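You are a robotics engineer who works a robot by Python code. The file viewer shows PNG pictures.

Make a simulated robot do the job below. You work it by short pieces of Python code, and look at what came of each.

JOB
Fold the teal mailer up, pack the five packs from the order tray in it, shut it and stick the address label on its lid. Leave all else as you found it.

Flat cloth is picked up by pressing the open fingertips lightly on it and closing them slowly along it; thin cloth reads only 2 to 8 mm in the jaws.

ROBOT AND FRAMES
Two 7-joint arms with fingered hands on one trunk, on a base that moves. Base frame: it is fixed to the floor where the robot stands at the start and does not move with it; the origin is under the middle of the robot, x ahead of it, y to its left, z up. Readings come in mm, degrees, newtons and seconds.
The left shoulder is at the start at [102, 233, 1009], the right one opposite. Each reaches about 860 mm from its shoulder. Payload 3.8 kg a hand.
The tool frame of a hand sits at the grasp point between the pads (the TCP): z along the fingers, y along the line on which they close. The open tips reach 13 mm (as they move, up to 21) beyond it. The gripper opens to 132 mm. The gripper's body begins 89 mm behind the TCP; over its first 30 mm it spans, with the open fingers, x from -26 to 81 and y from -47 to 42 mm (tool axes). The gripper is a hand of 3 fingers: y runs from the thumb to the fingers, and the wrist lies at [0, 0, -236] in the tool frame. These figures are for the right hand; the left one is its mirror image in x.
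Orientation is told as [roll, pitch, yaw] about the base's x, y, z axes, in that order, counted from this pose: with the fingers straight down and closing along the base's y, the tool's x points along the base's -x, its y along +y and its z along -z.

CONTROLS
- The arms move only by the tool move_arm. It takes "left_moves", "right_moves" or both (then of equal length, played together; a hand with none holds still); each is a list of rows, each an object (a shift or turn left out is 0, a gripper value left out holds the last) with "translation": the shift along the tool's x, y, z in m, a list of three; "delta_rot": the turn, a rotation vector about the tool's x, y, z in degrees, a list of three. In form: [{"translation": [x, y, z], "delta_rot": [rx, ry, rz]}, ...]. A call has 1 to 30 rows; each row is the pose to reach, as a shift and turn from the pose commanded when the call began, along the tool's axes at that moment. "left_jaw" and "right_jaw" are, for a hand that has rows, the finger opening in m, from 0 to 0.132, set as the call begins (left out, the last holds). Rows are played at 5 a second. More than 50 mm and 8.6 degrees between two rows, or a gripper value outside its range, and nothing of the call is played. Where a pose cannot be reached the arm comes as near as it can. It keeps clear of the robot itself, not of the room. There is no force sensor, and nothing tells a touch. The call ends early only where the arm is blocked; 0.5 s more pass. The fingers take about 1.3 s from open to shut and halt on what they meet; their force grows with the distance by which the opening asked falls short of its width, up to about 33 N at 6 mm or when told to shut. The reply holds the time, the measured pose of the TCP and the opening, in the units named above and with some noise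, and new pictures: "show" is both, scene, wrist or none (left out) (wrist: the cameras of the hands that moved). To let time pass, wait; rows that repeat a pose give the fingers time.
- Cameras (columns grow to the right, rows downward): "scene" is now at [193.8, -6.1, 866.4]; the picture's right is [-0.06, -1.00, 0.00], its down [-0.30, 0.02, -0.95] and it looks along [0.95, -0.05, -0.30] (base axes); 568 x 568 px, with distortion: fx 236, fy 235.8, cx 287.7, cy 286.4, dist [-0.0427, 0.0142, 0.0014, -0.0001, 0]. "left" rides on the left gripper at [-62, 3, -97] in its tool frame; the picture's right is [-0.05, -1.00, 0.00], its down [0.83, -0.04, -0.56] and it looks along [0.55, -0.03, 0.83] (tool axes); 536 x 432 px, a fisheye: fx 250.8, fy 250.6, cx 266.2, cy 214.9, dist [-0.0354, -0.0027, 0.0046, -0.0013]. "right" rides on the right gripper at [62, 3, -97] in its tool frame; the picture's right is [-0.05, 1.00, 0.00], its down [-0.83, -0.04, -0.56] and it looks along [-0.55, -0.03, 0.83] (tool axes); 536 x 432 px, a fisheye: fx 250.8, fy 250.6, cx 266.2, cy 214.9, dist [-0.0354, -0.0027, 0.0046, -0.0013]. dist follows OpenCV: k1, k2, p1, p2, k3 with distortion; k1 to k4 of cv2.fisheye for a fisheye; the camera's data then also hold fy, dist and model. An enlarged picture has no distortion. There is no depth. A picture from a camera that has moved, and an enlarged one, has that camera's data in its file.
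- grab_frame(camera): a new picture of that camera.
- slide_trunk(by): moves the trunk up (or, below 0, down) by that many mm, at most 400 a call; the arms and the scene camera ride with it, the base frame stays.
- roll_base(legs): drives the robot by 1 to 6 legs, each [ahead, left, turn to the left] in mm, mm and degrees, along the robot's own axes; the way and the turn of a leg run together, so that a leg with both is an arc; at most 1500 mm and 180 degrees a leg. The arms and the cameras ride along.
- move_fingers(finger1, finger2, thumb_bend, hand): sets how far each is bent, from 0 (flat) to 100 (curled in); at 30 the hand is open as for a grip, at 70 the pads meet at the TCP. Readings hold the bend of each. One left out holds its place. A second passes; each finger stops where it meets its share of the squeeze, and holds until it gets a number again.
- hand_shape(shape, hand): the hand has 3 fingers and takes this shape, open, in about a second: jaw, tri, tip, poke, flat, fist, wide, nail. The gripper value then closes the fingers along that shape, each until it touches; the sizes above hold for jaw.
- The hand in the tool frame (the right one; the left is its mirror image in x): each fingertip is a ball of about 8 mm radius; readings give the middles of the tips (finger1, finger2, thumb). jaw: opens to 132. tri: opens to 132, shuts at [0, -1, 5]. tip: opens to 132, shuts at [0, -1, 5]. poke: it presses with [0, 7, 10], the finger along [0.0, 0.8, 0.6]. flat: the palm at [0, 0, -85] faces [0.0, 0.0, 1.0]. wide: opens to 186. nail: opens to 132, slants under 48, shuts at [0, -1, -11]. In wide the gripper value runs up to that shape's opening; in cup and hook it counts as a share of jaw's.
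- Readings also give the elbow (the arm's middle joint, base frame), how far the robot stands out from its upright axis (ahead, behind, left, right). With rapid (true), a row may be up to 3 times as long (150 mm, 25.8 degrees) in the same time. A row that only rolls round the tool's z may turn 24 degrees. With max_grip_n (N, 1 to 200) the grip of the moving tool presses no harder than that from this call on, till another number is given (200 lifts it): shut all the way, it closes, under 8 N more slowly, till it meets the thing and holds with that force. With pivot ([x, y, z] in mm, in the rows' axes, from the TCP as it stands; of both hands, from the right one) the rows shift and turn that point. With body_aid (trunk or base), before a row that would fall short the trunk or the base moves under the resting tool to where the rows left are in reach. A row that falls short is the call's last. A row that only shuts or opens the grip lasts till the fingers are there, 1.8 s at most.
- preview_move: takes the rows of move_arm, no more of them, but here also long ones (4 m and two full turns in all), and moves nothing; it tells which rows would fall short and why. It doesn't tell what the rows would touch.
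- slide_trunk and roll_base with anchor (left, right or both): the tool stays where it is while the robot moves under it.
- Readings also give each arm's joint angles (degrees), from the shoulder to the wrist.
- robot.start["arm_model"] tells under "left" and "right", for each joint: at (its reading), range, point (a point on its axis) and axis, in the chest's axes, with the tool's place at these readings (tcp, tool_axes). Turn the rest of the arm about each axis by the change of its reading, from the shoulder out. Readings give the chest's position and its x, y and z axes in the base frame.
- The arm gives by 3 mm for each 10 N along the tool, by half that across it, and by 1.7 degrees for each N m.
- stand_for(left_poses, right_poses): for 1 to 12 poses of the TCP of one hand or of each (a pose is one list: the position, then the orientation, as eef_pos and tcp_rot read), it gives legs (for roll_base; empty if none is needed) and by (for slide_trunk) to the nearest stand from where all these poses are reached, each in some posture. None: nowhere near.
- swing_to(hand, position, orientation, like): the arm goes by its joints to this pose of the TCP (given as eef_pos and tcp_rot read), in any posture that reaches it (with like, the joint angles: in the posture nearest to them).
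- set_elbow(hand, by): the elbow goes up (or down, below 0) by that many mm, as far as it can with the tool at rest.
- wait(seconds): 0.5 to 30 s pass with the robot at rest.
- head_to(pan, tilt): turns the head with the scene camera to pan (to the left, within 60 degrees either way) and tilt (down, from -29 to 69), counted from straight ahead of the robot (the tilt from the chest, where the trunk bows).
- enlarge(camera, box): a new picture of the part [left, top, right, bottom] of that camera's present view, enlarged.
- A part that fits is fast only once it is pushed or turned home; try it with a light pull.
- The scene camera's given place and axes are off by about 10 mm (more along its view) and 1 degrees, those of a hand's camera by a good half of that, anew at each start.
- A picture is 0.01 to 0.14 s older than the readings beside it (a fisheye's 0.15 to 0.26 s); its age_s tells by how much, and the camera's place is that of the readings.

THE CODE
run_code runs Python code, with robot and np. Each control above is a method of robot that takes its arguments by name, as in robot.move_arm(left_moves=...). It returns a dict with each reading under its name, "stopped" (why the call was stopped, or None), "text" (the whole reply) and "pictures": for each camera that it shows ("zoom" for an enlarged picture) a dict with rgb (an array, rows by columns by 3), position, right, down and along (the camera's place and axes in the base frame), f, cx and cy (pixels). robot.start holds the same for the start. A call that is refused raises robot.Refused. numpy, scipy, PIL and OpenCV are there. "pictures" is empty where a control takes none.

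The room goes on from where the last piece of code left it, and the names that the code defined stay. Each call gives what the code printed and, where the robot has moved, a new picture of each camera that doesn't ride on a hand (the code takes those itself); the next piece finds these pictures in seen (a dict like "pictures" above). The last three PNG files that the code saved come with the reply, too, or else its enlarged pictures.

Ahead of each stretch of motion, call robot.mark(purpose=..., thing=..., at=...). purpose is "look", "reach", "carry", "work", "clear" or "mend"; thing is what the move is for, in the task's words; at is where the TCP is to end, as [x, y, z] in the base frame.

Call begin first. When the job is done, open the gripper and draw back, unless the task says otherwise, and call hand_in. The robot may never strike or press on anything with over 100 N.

Request:
begin()

```text
The code runs in /workdir/runs/start0.
t: 0.0
left_eef_pos: [478.2, 87.0, 973.9]
left_tcp_rot: [0.1, 0.0, 0.0]
left_grip_width: 131.9
left_shape: jaw
left_bend: [30.0, 30.0, 30.0]
left_fingertips: [[-11.5, 74.2, 5.1], [12.2, 74.2, 5.9], [-0.1, -75.6, 3.7]]
left_joint angles: [127.9, 54.4, -55.8, 98.3, -73.3, 112.3, -11.9]
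left_elbow: [393.7, 344.2, 1087.7]
right_eef_pos: [303.0, -215.2, 1065.7]
right_tcp_rot: [0.1, 0.0, -0.1]
right_grip_width: 131.9
right_shape: jaw
right_bend: [30.0, 30.0, 30.0]
right_fingertips: [[12.2, 74.5, 5.7], [-12.4, 74.1, 4.7], [0.2, -74.7, 4.6]]
right_joint angles: [47.5, 145.8, 25.3, 115.6, -25.2, 94.2, 137.6]
right_elbow: [96.1, -424.7, 1252.7]
trunk travel left (down, up): [-300.0, 182.0]
robot x, y, heading: [1.2, 0.6, 0.2]
stands out: [566.0, 289.0, 418.0, 503.0]
chest position: [55.4, 0.8, 1002.2]
chest axes: [[0.8433, 0.0, -0.5375], [0.0, 1.0, 0.0], [0.5375, 0.0, 0.8433]]
head pan, tilt: [-3.2, 17.6]
at 0 s; pictures: scene
```

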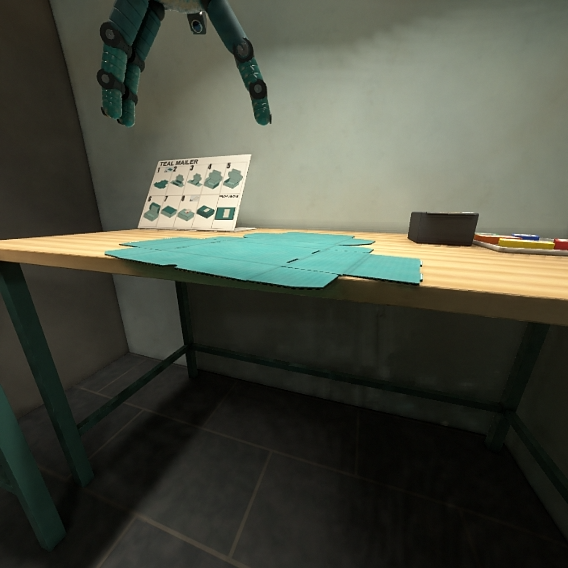

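```python
print(robot.start.keys())
print(robot.start['text'] if 'text' in robot.start else '')
print(robot.start['arm_model'])
from PIL import Image
def save(p,name,scale=1):
    im=Image.fromarray(p['rgb'])
    if scale!=1: im=im.resize((int(im.width*scale),int(im.height*scale)),Image.LANCZOS)
    im.save(name)
r=robot.enlarge(camera='scene',box=[135,140,260,245]); save(r['pictures']['zoom'],'z1.png'); print(r['text'])
r=robot.grab_frame(camera='left'); L0=r['pictures']['left']; save(L0,'l.png',2)
r=robot.grab_frame(camera='right'); R0=r['pictures']['right']; save(R0,'r.png',2)
print({k:v for k,v in L0.items() if k!='rgb'})
```

```text
dict_keys(['stopped', 'text', 't', 'left_eef_pos', 'left_tcp_rot', 'left_grip_width', 'left_shape', 'left_bend', 'left_fingertips', 'left_joint angles', 'left_elbow', 'right_eef_pos', 'right_tcp_rot', 'right_grip_width', 'right_shape', 'right_bend', 'right_fingertips', 'right_joint angles', 'right_elbow', 'trunk travel left (down, up)', 'robot x, y, heading', 'stands out', 'chest position', 'chest axes', 'head pan, tilt', 'pictures', 'arm_model'])
t: 0.0
left_eef_pos: [478.2, 87.0, 973.9]
left_tcp_rot: [0.1, 0.0, 0.0]
left_grip_width: 131.9
left_shape: jaw
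left_bend: [30.0, 30.0, 30.0]
left_fingertips: [[-11.5, 74.2, 5.1], [12.2, 74.2, 5.9], [-0.1, -75.6, 3.7]]
left_joint angles: [127.9, 54.4, -55.8, 98.3, -73.3, 112.3, -11.9]
left_elbow: [393.7, 344.2, 1087.7]
right_eef_pos: [303.0, -215.2, 1065.7]
right_tcp_rot: [0.1, 0.0, -0.1]
right_grip_width: 131.9
right_shape: jaw
right_bend: [30.0, 30.0, 30.0]
right_fingertips: [[12.2, 74.5, 5.7], [-12.4, 74.1, 4.7], [0.2, -74.7, 4.6]]
right_joint angles: [47.5, 145.8, 25.3, 115.6, -25.2, 94.2, 137.6]
right_elbow: [96.1, -424.7, 1252.7]
trunk travel left (down, up): [-300.0, 182.0]
robot x, y, heading: [1.2, 0.6, 0.2]
stands out: [566.0, 289.0, 418.0, 503.0]
chest position: [55.4, 0.8, 1002.2]
chest axes: [[0.8433, 0.0, -0.5375], [0.0, 1.0, 0.0], [0.5375, 0.0, 0.8433]]
head pan, tilt: [-3.2, 17.6]
{'left': {'at': [127.93, 54.41, -55.78, 98.32, -73.33, 112.33, -11.93], 'range': [[-66.0, 170.0], [-23.0, 147.0], [-147.0, 147.0], [2.0, 144.0], [-164.0, 164.0], [-115.0, 115.0], [-172.0, 172.0]], 'point': [[20.0, 173.9, 0.0], [36.1, 233.2, 31.5], [96.8, 275.1, 94.0], [240.1, 347.7, 255.3], [254.6, 270.5, 316.8], [246.0, 87.4, 402.6], [275.5, 87.4, 356.2]], 'axis': [[0.0, -0.9553, -0.2955], [-0.6147, -0.2331, 0.7536], [-0.6282, -0.4332, -0.6464], [0.7765, -0.2968, -0.5558], [0.0426, 0.9048, -0.4237], [0.825, 0.2074, 0.5258], [-0.5375, 0.0003, 0.8433]], 'slides': [False, False, False, False, False, False, False], 'tcp': [373.0, 87.4, 203.3], 'tool_axes': [[-0.8433, -0.0008, -0.5375], [-0.0005, 1.0, -0.0006], [0.5375, -0.0003, -0.8433]]}, 'right': {'at': [47.53, 145.84, 25.31, 115.62, -25.21, 94.21, 137.61], 'range': [[-66.0, 170.0], [-23.0, 147.0], [-147.0, 147.0], [2.0, 144.0], [-164.0, 164.0], [-115.0, 115.0], [-172.0, 172.0]], 'point': [[20.0, -173.9, 0.0], [35.0, -241.0, 6.3], [-9.5, -301.1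, 67.6], [-102.7, -426.0, 233.5], [-60.1, -365.8, 300.6], [46.6, -216.7, 386.3], [76.2, -216.7, 339.9]], 'axis': [[0.0, -0.9553, 0.2955], [-0.6752, -0.218, -0.7047], [-0.4607, -0.6215, 0.6337], [-0.8095, 0.587, -0.0127], [0.5275, 0.7365, 0.4234], [-0.6225, 0.6742, -0.3974], [0.538, -0.0002, -0.843]], 'slides': [False, False, False, False, False, False, False], 'tcp': [173.8, -216.8, 187.1], 'tool_axes': [[-0.843, 0.0, -0.538], [0.0001, 1.0, -0.0001], [0.538, -0.0002, -0.843]]}}
4.40 times; it has an f, cx and cy of its own
{'position': array([ 540.7,   91.7, 1070.4]), 'right': array([ 5.370e-02, -9.985e-01, -2.000e-04]), 'down': array([-0.831 , -0.0449,  0.5545]), 'along': array([-0.5537, -0.0296, -0.8322]), 'f': 250.8, 'cx': 266.2, 'cy': 214.9, 'fy': 250.6, 'dist': array([-0.0354, -0.0027,  0.0046, -0.0013]), 'model': 'fisheye', 'age_s': 0.185}
at 0 s; pictures: z1.png, l.png, r.png
```

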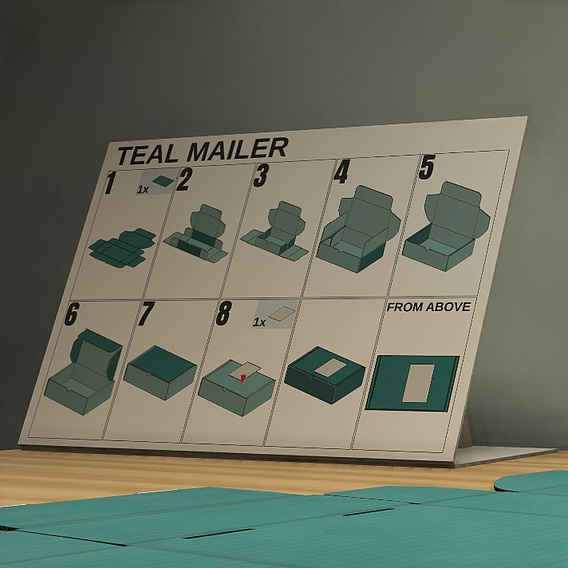

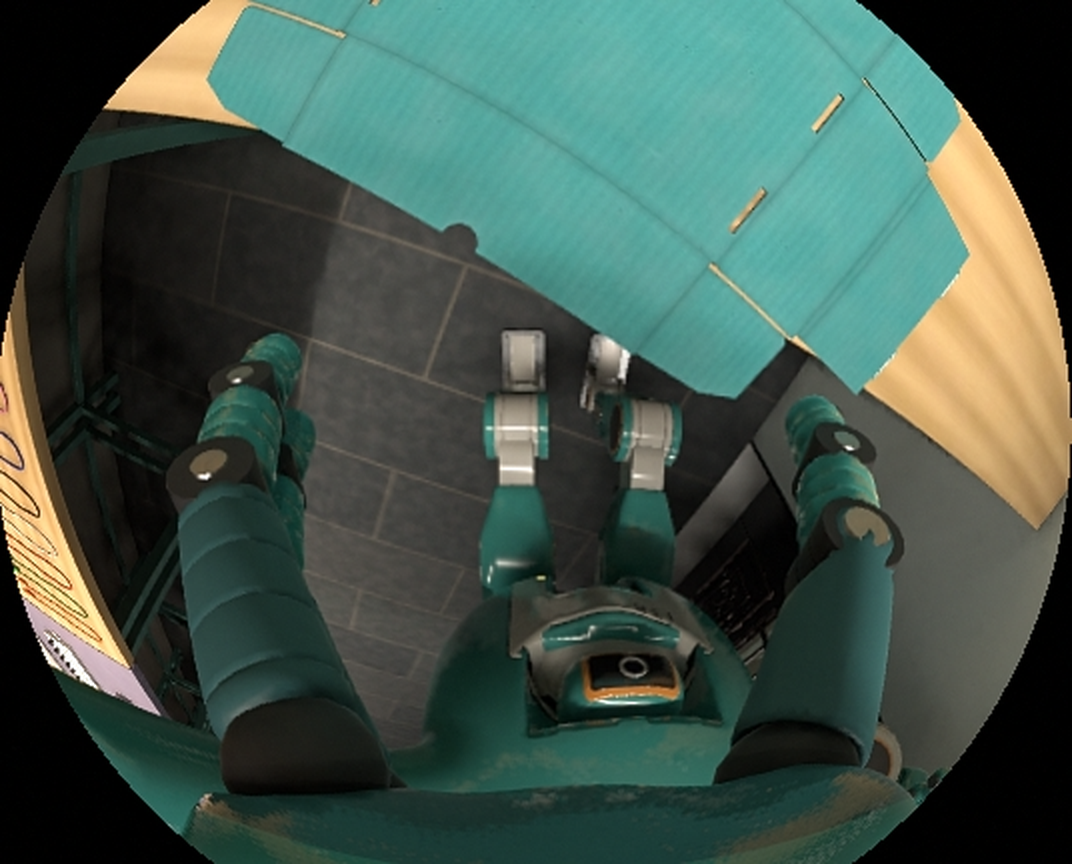

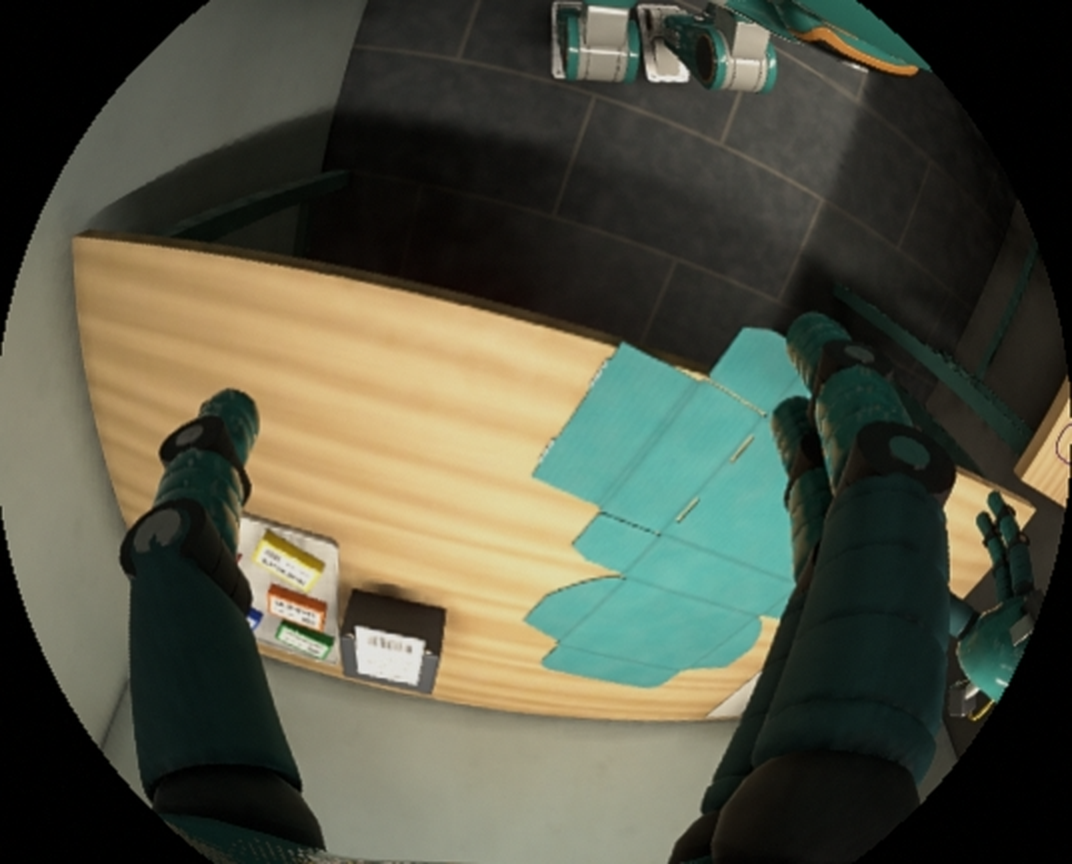

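```python
r=robot.enlarge(camera='scene',box=[145,165,205,215]); save(r['pictures']['zoom'],'z1.png',2); print(r['text'])
r=robot.enlarge(camera='scene',box=[190,160,255,215]); save(r['pictures']['zoom'],'z2.png',2)
r=robot.enlarge(camera='scene',box=[135,185,205,240]); save(r['pictures']['zoom'],'z3.png',2)
print({k:v for k,v in r['pictures']['zoom'].items() if k!='rgb'})
```

```text
9.07 times; it has an f, cx and cy of its own
{'position': array([193.8,  -6.1, 866.4]), 'right': array([-0.0563, -0.9984,  0.    ]), 'down': array([-0.3024,  0.017 , -0.953 ]), 'along': array([ 0.9515, -0.0537, -0.3028]), 'f': 1839.7, 'cx': 1217.0, 'cy': 871.8, 'age_s': 0.044}
at 0 s; pictures: z1.png, z2.png, z3.png
```

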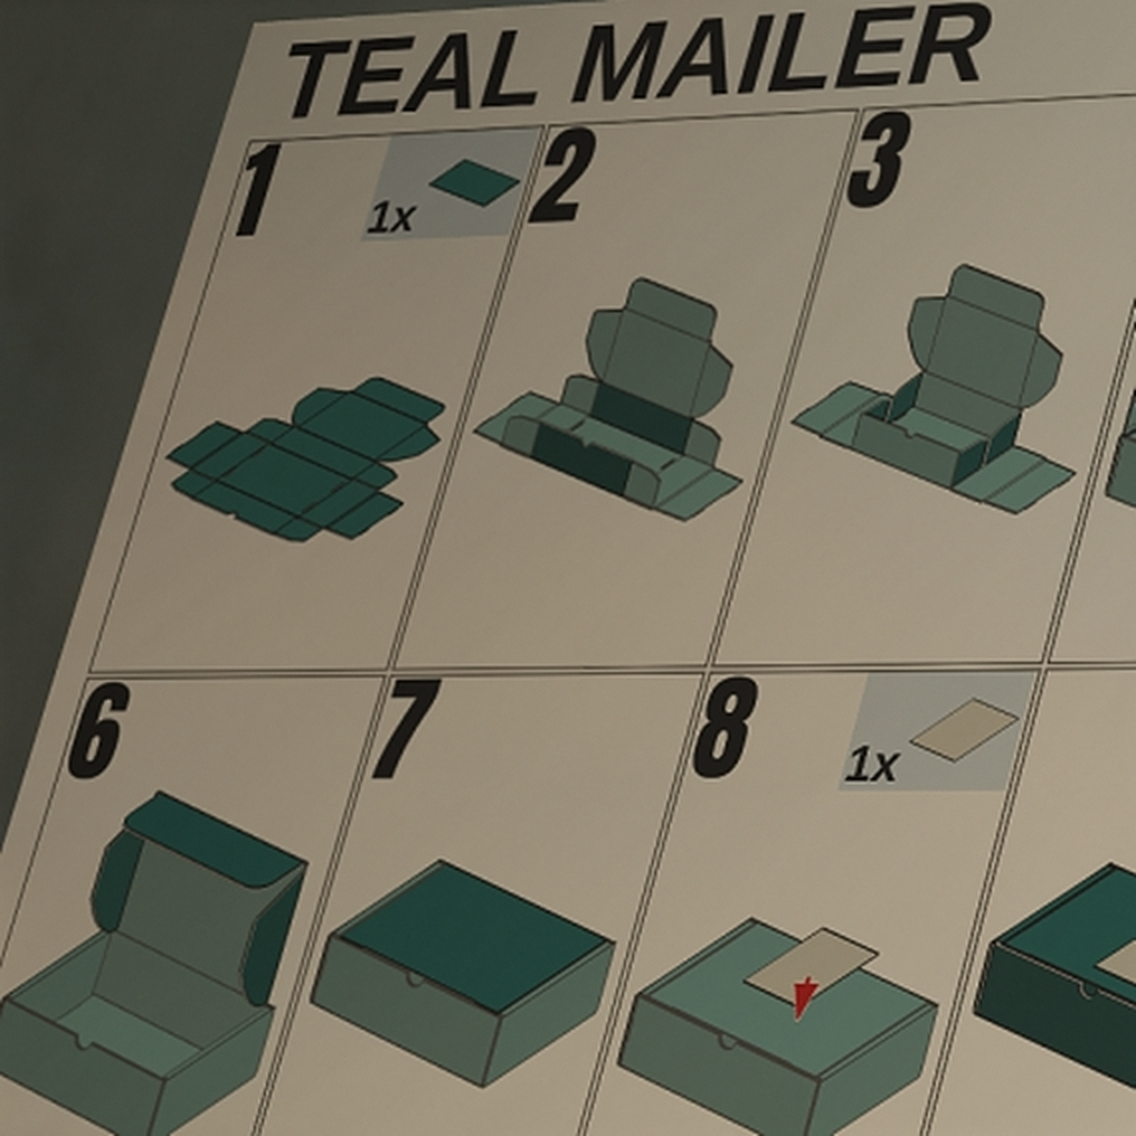

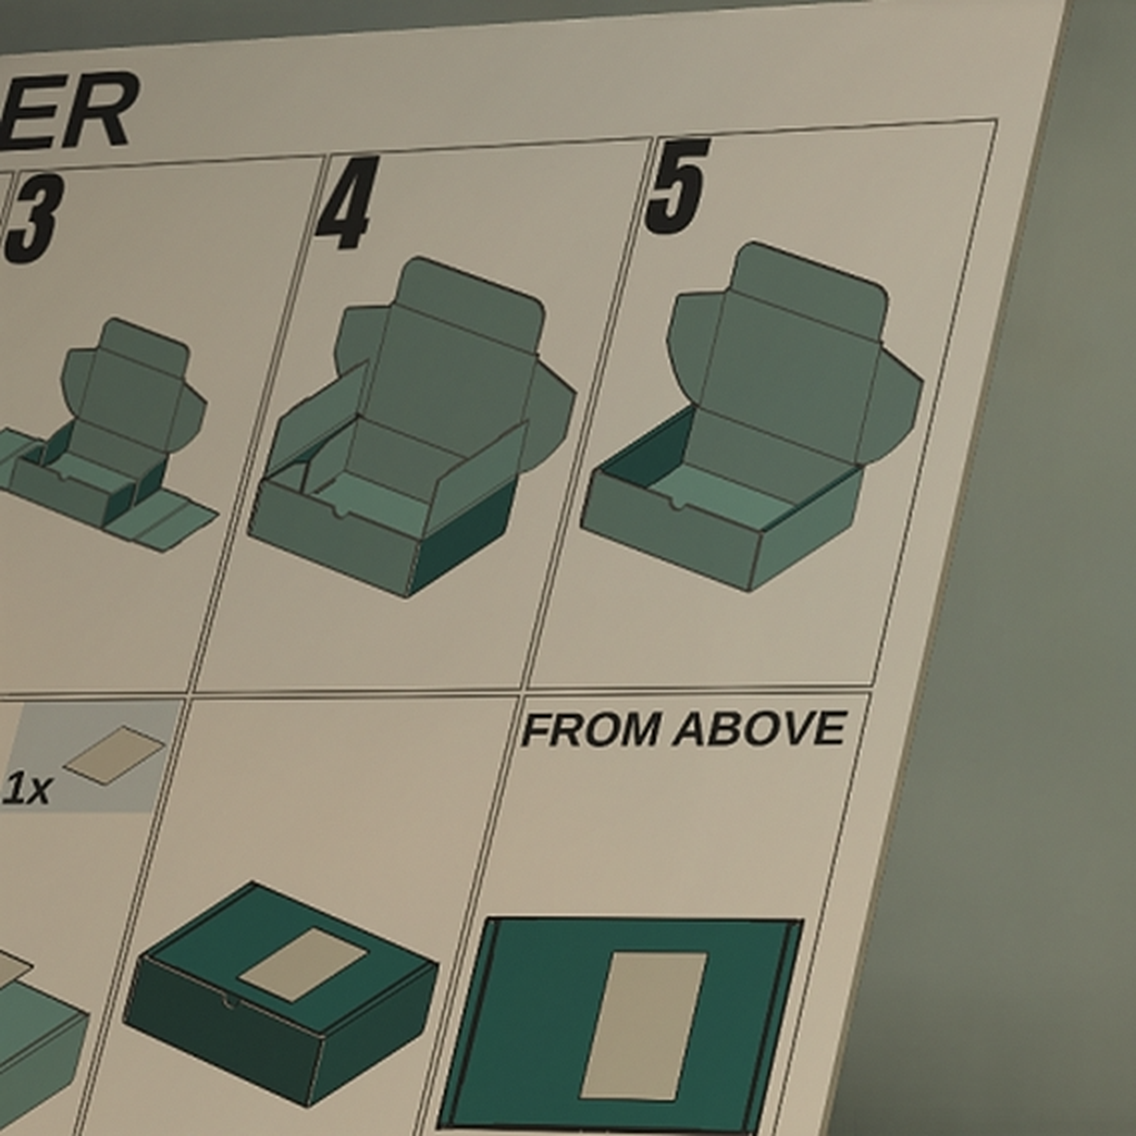

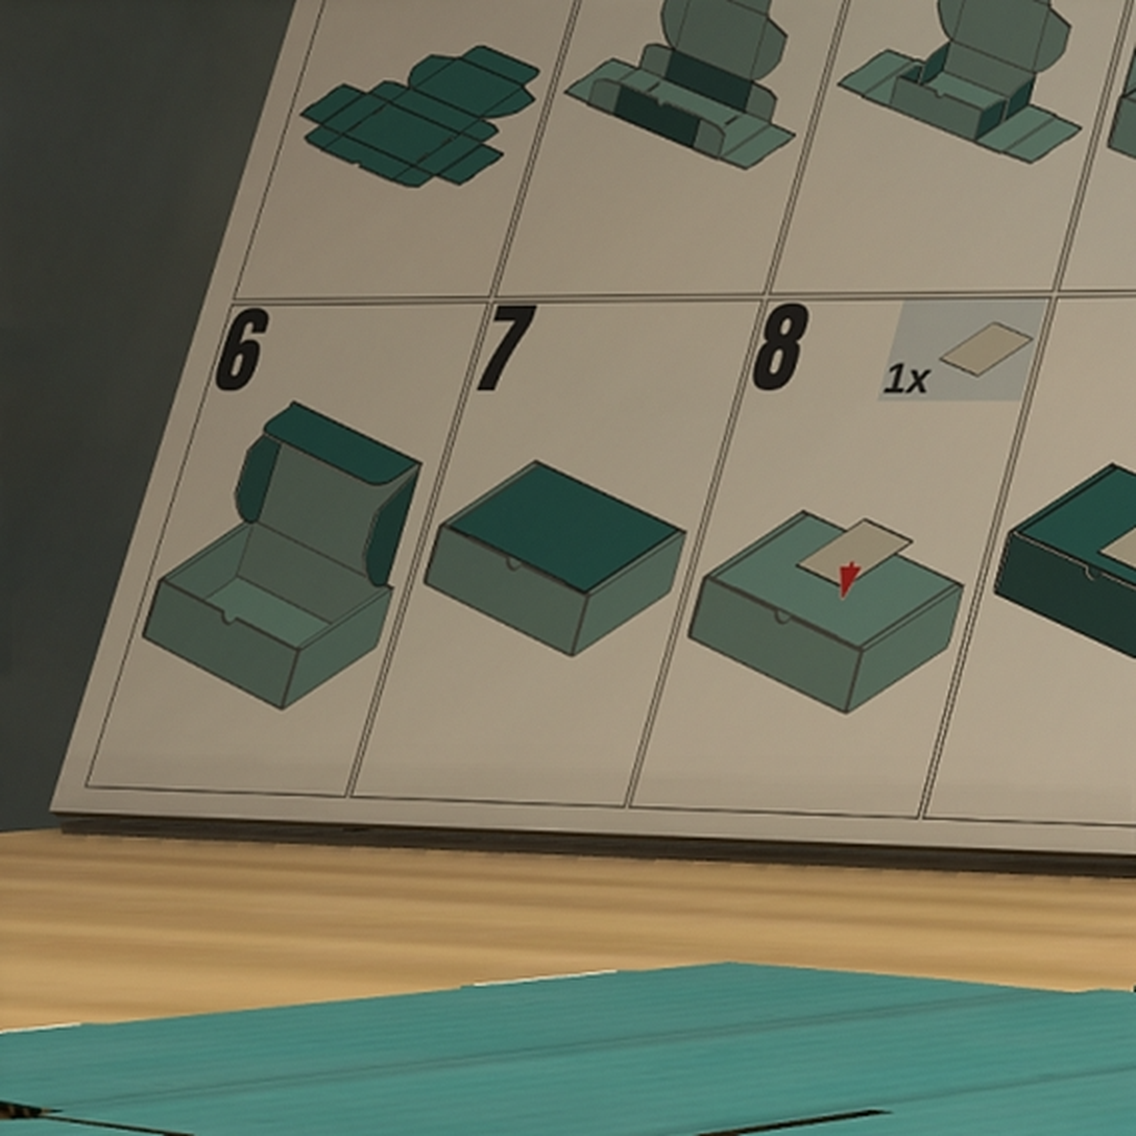

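```python
import cv2, json
from scipy.spatial.transform import Rotation as Rot
from PIL import ImageDraw
def camR(p): return np.stack([p['right'],p['down'],p['along']],1).astype(float)
def proj(p,P):
    P=np.atleast_2d(np.asarray(P,float))
    c=(P-np.asarray(p['position']))@camR(p)
    f=p['f'];fy=p.get('fy',f)
    if p.get('model')=='fisheye':
        rr=np.hypot(c[:,0],c[:,1]); th=np.arctan2(rr,c[:,2]); k=p['dist']
        td=th*(1+k[0]*th**2+k[1]*th**4+k[2]*th**6+k[3]*th**8)
        s=td/np.maximum(rr,1e-9); x=c[:,0]*s;y=c[:,1]*s
        x=np.where(th>1.5,1e4,x)
    else:
        z=np.where(c[:,2]>1e-6,c[:,2],1e-6)
        x=c[:,0]/z;y=c[:,1]/z
        if 'dist' in p and p['dist'] is not None:
            k1,k2,p1,p2,k3=p['dist']; r2=x*x+y*y; d=1+k1*r2+k2*r2*r2+k3*r2**3
            x,y=x*d+2*p1*x*y+p2*(r2+2*x*x), y*d+p1*(r2+2*y*y)+2*p2*x*y
    return np.stack([f*x+p['cx'],fy*y+p['cy']],1)
def ray(p,uv):
    uv=np.atleast_2d(np.asarray(uv,float))
    f=p['f'];fy=p.get('fy',f)
    x=(uv[:,0]-p['cx'])/f;y=(uv[:,1]-p['cy'])/fy
    if p.get('model')=='fisheye':
        td=np.hypot(x,y);th=td.copy();k=p['dist']
        for _ in range(20): th=td/(1+k[0]*th**2+k[1]*th**4+k[2]*th**6+k[3]*th**8)
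        s=np.sin(th)/np.maximum(td,1e-9); c=np.stack([x*s,y*s,np.cos(th)],1)
    else:
        if 'dist' in p and p['dist'] is not None:
            k1,k2,p1,p2,k3=p['dist'];x0,y0=x.copy(),y.copy()
            for _ in range(20):
                r2=x*x+y*y; d=1+k1*r2+k2*r2*r2+k3*r2**3
                x,y=(x0-2*p1*x*y-p2*(r2+2*x*x))/d,(y0-p1*(r2+2*y*y)-2*p2*x*y)/d
        c=np.stack([x,y,np.ones_like(x)],1); c/=np.linalg.norm(c,axis=1)[:,None]
    return c@camR(p).T
def onz(p,uv,z):
    d=ray(p,uv);o=np.asarray(p['position'],float)
    return o+d*((z-o[2])/d[:,2])[:,None]
def tri(*obs):
    A=np.zeros((3,3));b=np.zeros(3);L=[]
    for p,uv in obs:
        d=ray(p,uv)[0];o=np.asarray(p['position'],float);M=np.eye(3)-np.outer(d,d);A+=M;b+=M@o;L.append((M,o))
    X=np.linalg.solve(A,b)
    return X.round(1),[round(float(np.linalg.norm(M@(X-o))),1) for M,o in L]
def topdown(p,z,x0,x1,y0,y1,s=1.0,grid=50):
    xs=np.arange(x1,x0,-1/s);ys=np.arange(y1,y0,-1/s)
    X,Y=np.meshgrid(xs,ys,indexing='ij')
    uv=proj(p,np.stack([X.ravel(),Y.ravel(),np.full(X.size,z)],1)).astype(np.float32)
    im=cv2.remap(p['rgb'],uv[:,0].reshape(X.shape),uv[:,1].reshape(X.shape),cv2.INTER_CUBIC)
    im=Image.fromarray(im);d=ImageDraw.Draw(im,'RGBA')
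    if grid:
        for x in range(int(np.ceil(x0/grid))*grid,int(x1),grid):
            d.line([(0,(x1-x)*s),(im.width,(x1-x)*s)],fill=(255,255,255,50));d.text((2,(x1-x)*s),str(x),fill=(255,0,0))
        for y in range(int(np.ceil(y0/grid))*grid,int(y1),grid):
            d.line([((y1-y)*s,0),((y1-y)*s,im.height)],fill=(255,255,255,50));d.text(((y1-y)*s,2),str(y),fill=(255,0,0))
    return im
S0=robot.start['pictures']['scene']
print({k:v for k,v in S0.items() if k!='rgb'})
print({k:v for k,v in R0.items() if k!='rgb'})
r=robot.enlarge(camera='scene',box=[95,210,275,310]); ZA=r['pictures']['zoom'];save(ZA,'z1.png',2)
r=robot.enlarge(camera='scene',box=[255,210,435,310]); ZB=r['pictures']['zoom'];save(ZB,'z2.png',2)
r=robot.enlarge(camera='scene',box=[400,180,568,300]); ZC=r['pictures']['zoom'];save(ZC,'z3.png',2)
```

```text
{'position': array([193.8,  -6.1, 866.4]), 'right': array([-0.0563, -0.9984,  0.    ]), 'down': array([-0.3024,  0.017 , -0.953 ]), 'along': array([ 0.9515, -0.0537, -0.3028]), 'f': 236.0, 'cx': 287.7, 'cy': 286.4, 'fy': 235.8, 'dist': array([-0.0427,  0.0142,  0.0014, -0.0001,  0.    ]), 'model': 'radial', 'age_s': 0.044}
{'position': array([ 240.5, -212.8, 1163.1]), 'right': array([ 5.230e-02,  9.986e-01, -8.000e-04]), 'down': array([ 0.8305, -0.0431,  0.5552]), 'along': array([ 0.5545, -0.0296, -0.8316]), 'f': 250.8, 'cx': 266.2, 'cy': 214.9, 'fy': 250.6, 'dist': array([-0.0354, -0.0027,  0.0046, -0.0013]), 'model': 'fisheye', 'age_s': 0.205}
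at 0 s; pictures: z1.png, z2.png, z3.png
```

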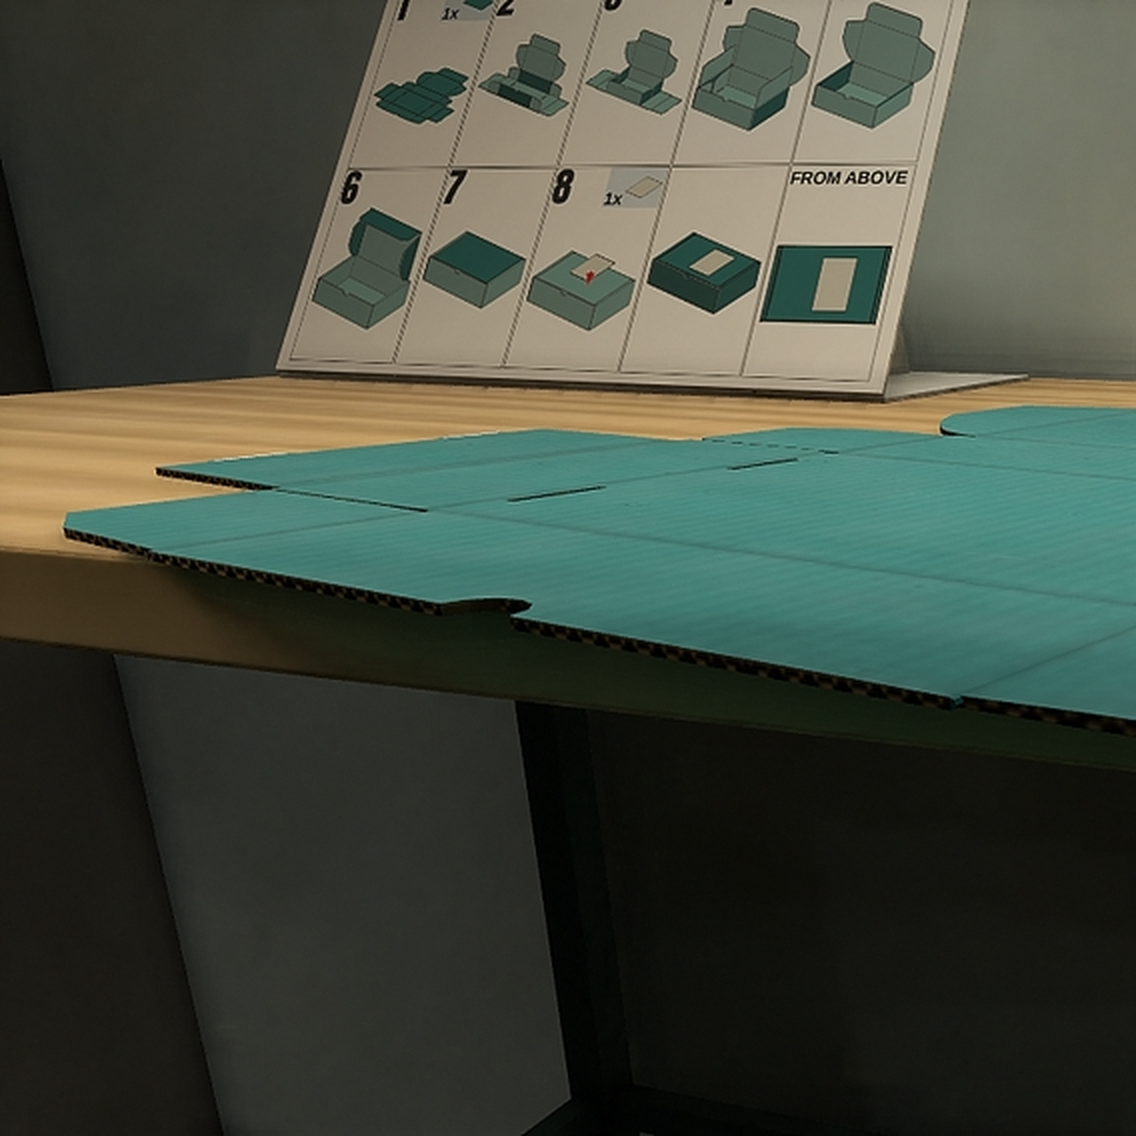

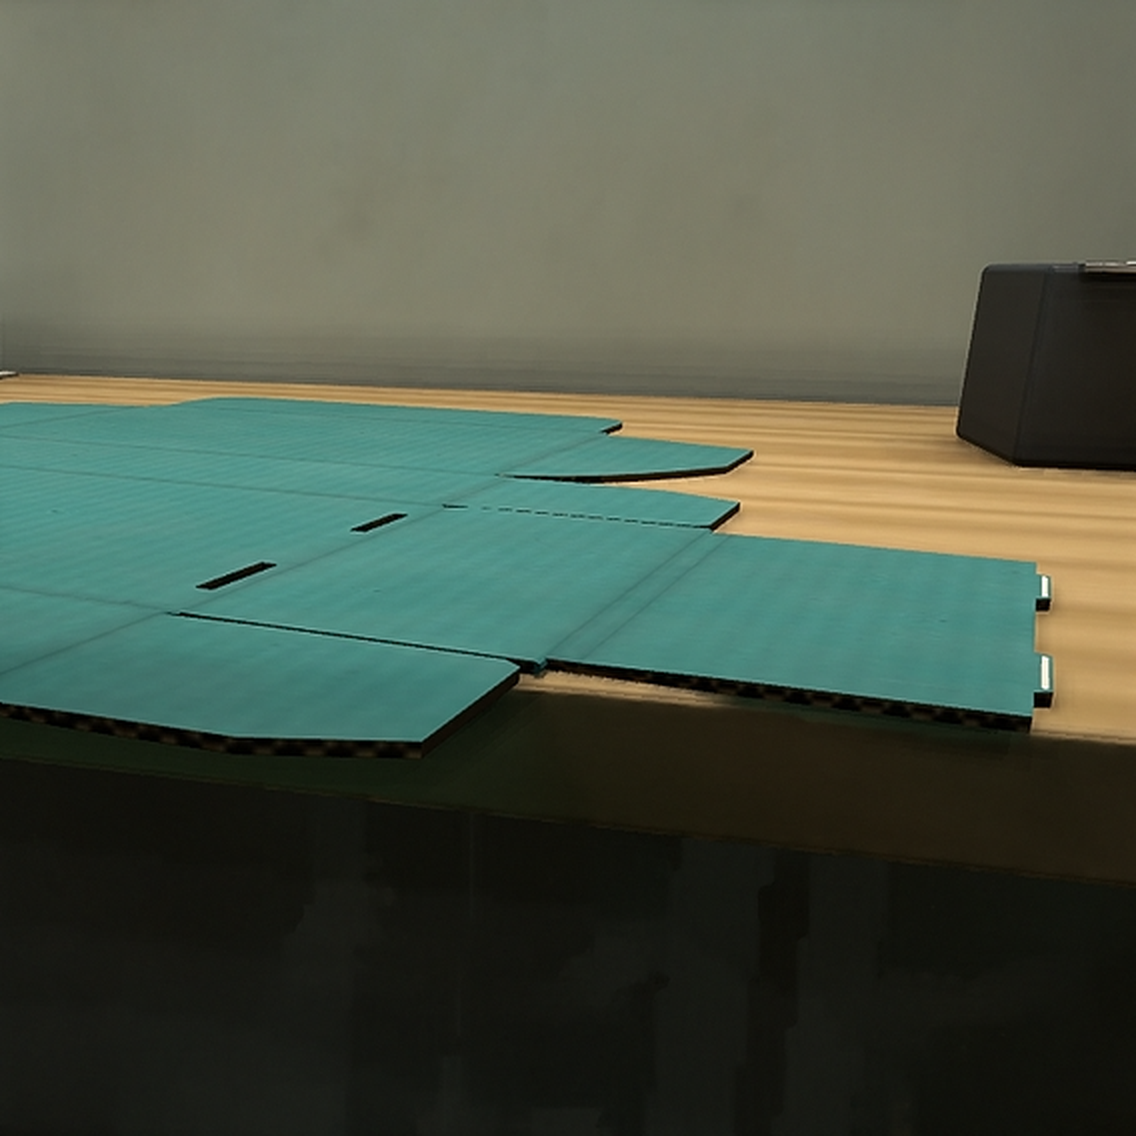

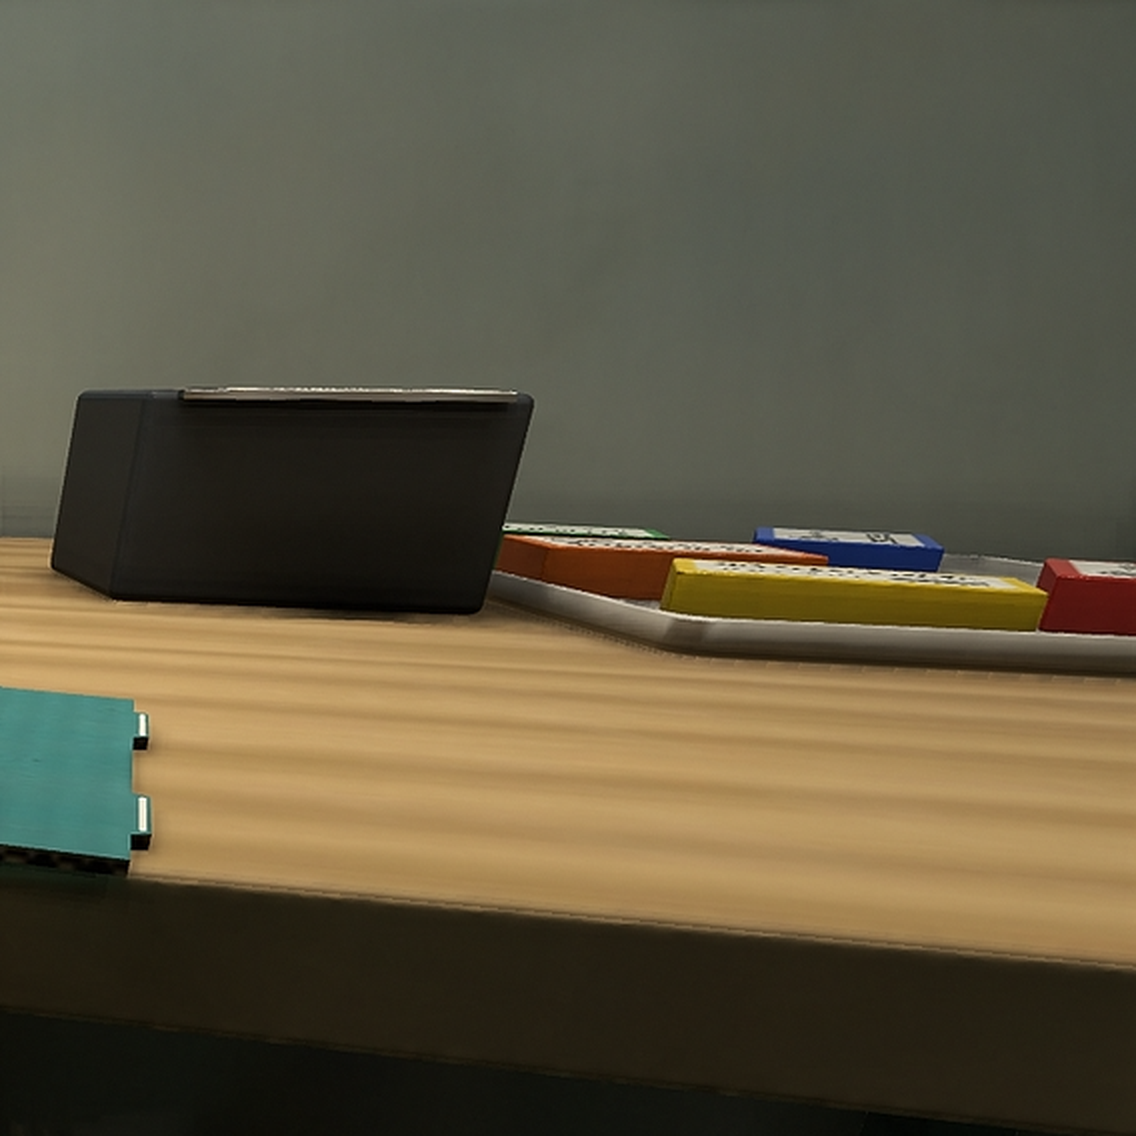

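```python
h=lambda u,v,s=2:((u+0.5)/s-0.5,(v+0.5)/s-0.5)
print(tri((L0,h(749.5,210)),(R0,h(741.5,449.5))))
print(tri((L0,h(827.5,113)),(R0,h(688,510.5))))
print(tri((L0,h(749.5,210)),(R0,h(741.5,449.5)),(ZB,h(236,575))))
print(tri((L0,h(827.5,113)),(R0,h(688,510.5)),(ZB,h(379,522))))
print(tri((L0,h(862,391)),(R0,h(622,343))))
print(tri((L0,h(969,254)),(R0,h(533,474))))
```

```text
(array([515.4, -29.5, 802. ]), [2.1, 2.1])
(array([588.3, -73.3, 802.6]), [0.9, 0.9])
(array([515.3, -30.2, 801.9]), [1.9, 2.4, 1.1])
(array([588.3, -74.3, 801.8]), [0.9, 1.7, 1.7])
(array([ 406. , -153. ,  800.5]), [4.1, 4.1])
(array([ 533.2, -229. ,  800. ]), [1.7, 1.7])
at 0 s; pictures: none, as the robot has not moved
```

```python
topdown(L0,802,300,1100,-500,500,1.2).save('a.png')
topdown(R0,802,100,1200,-1000,500,0.9).save('b.png')
topdown(S0,802,100,1400,-1000,1000,0.7,100).save('c.png')
```

```text
code3:50: RuntimeWarning: overflow encountered in cast
  uv=proj(p,np.stack([X.ravel(),Y.ravel(),np.full(X.size,z)],1)).astype(np.float32)
at 0 s; pictures: a.png, b.png, c.png
```

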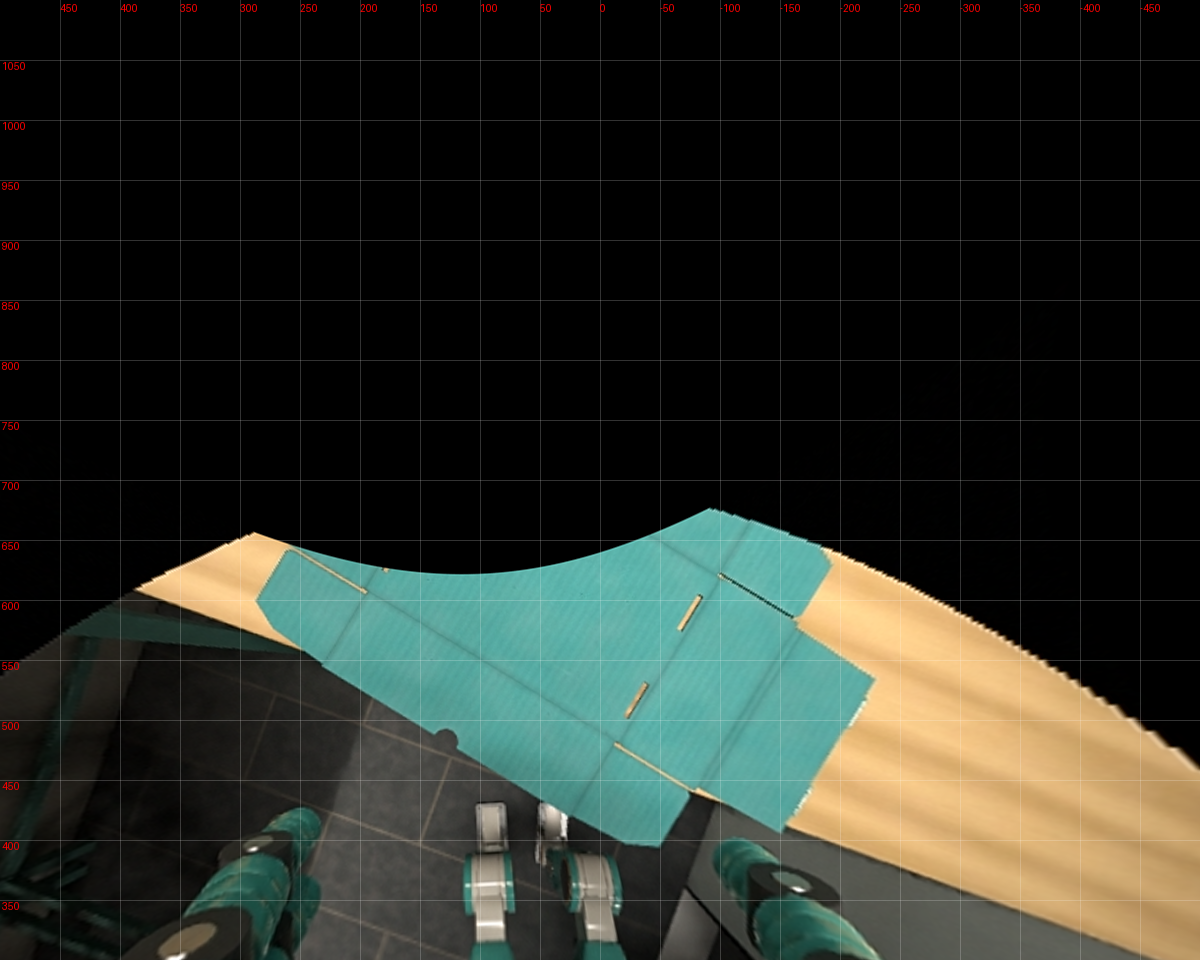

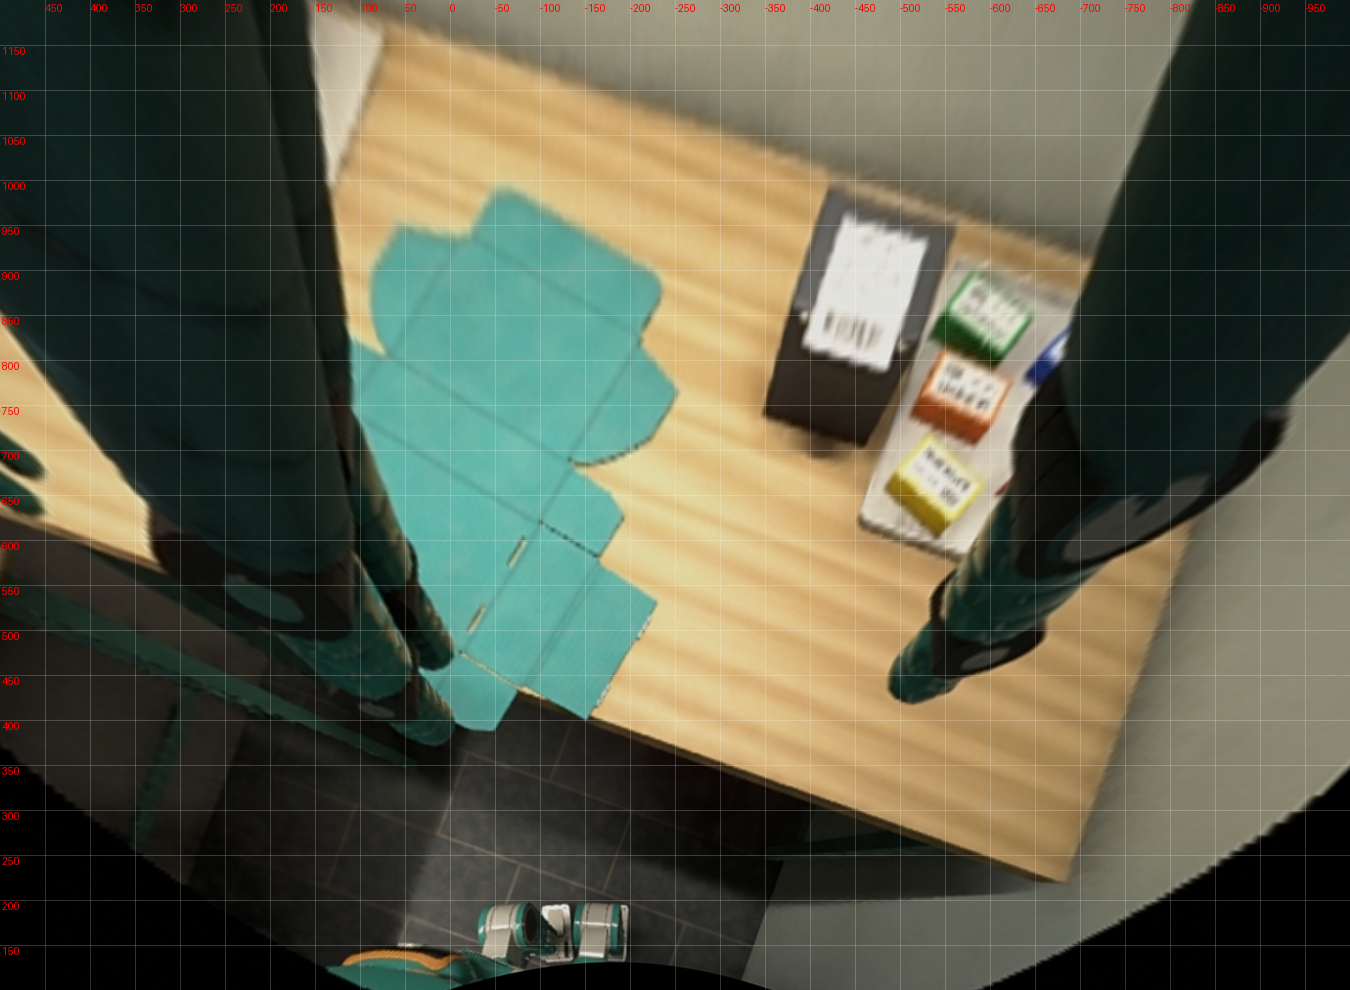

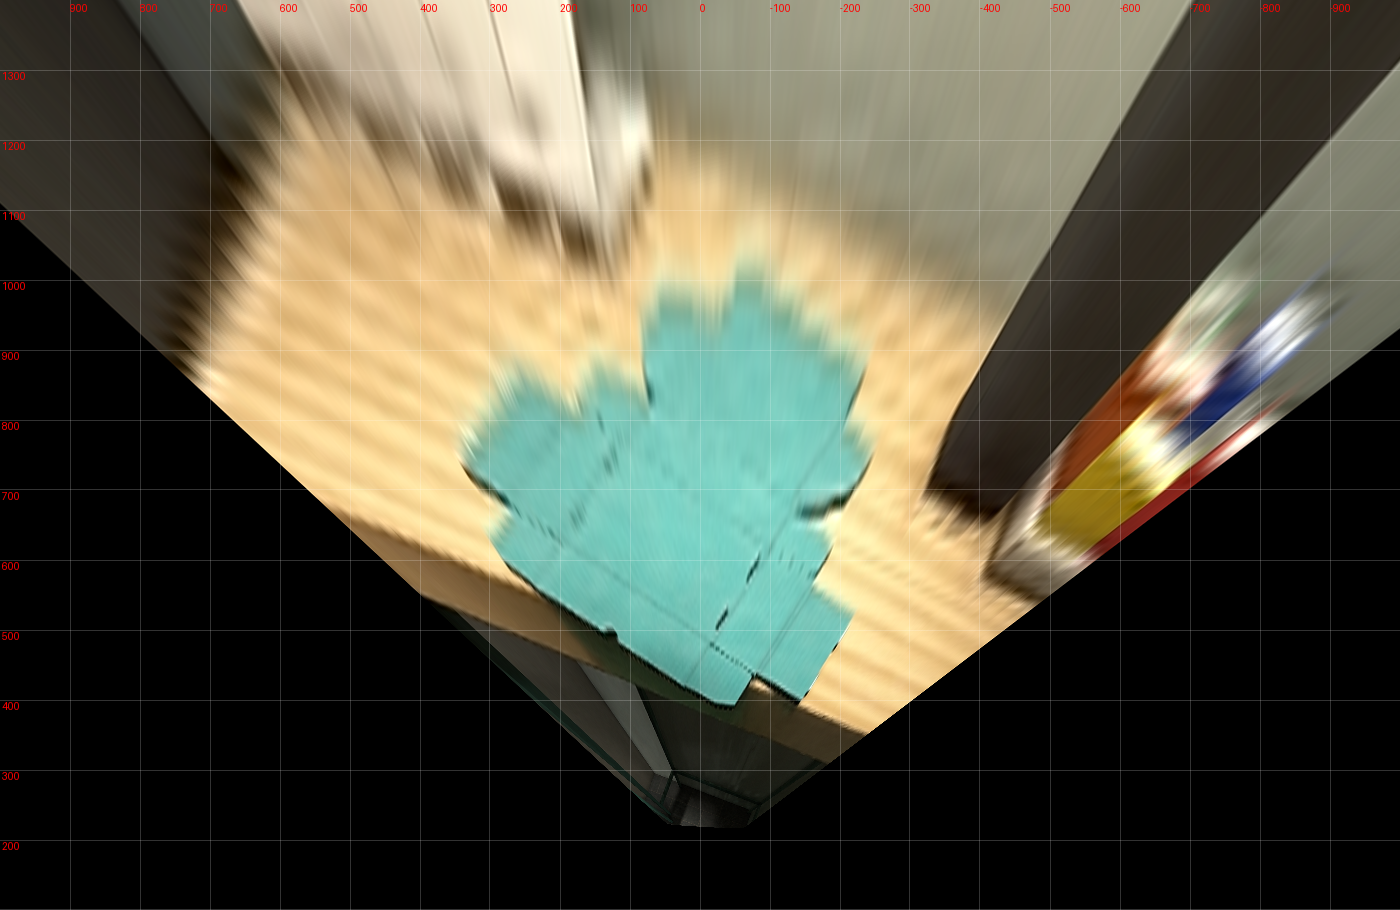

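```python
def boxview(p,O,yaw,z,u0,u1,v0,v1,s=2.0,grid=20):
    # u: to the box's right, v: toward the lid
    a=np.radians(yaw);ev=np.array([np.cos(a),np.sin(a),0]);eu=np.array([np.sin(a),-np.cos(a),0])
    us=np.arange(u0,u1,1/s);vs=np.arange(v1,v0,-1/s)
    V,U=np.meshgrid(vs,us,indexing='ij')
    P=np.array([O[0],O[1],z])+U.ravel()[:,None]*eu+V.ravel()[:,None]*ev
    uv=np.clip(proj(p,P),-1e4,1e4).astype(np.float32)
    im=cv2.remap(p['rgb'],uv[:,0].reshape(U.shape),uv[:,1].reshape(U.shape),cv2.INTER_CUBIC)
    im=Image.fromarray(im);d=ImageDraw.Draw(im,'RGBA')
    if grid:
        for v in range(int(np.ceil(v0/grid))*grid,int(v1),grid):
            d.line([(0,(v1-v)*s),(im.width,(v1-v)*s)],fill=(255,255,255,35));d.text((2,(v1-v)*s),str(v),fill=(255,0,0))
        for u in range(int(np.ceil(u0/grid))*grid,int(u1),grid):
            d.line([((u-u0)*s,0),((u-u0)*s,im.height)],fill=(255,255,255,35));d.text(((u-u0)*s,2),str(u),fill=(255,0,0))
    return im
O=np.array([543,91.5]);yaw=-31.3
r=robot.enlarge(camera='left',box=[300,0,520,215]); ZL=r['pictures']['zoom'];save(ZL,'z1.png',2)
boxview(ZL,O,yaw,802,40,300,-90,250,4,10).save('a.png')
r=robot.enlarge(camera='right',box=[250,150,440,360]); ZR=r['pictures']['zoom']
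boxview(ZR,O,yaw,802,-220,300,-90,480,2.2,20).save('b.png')
```

```text
at 0 s; pictures: z1.png, a.png, b.png
```

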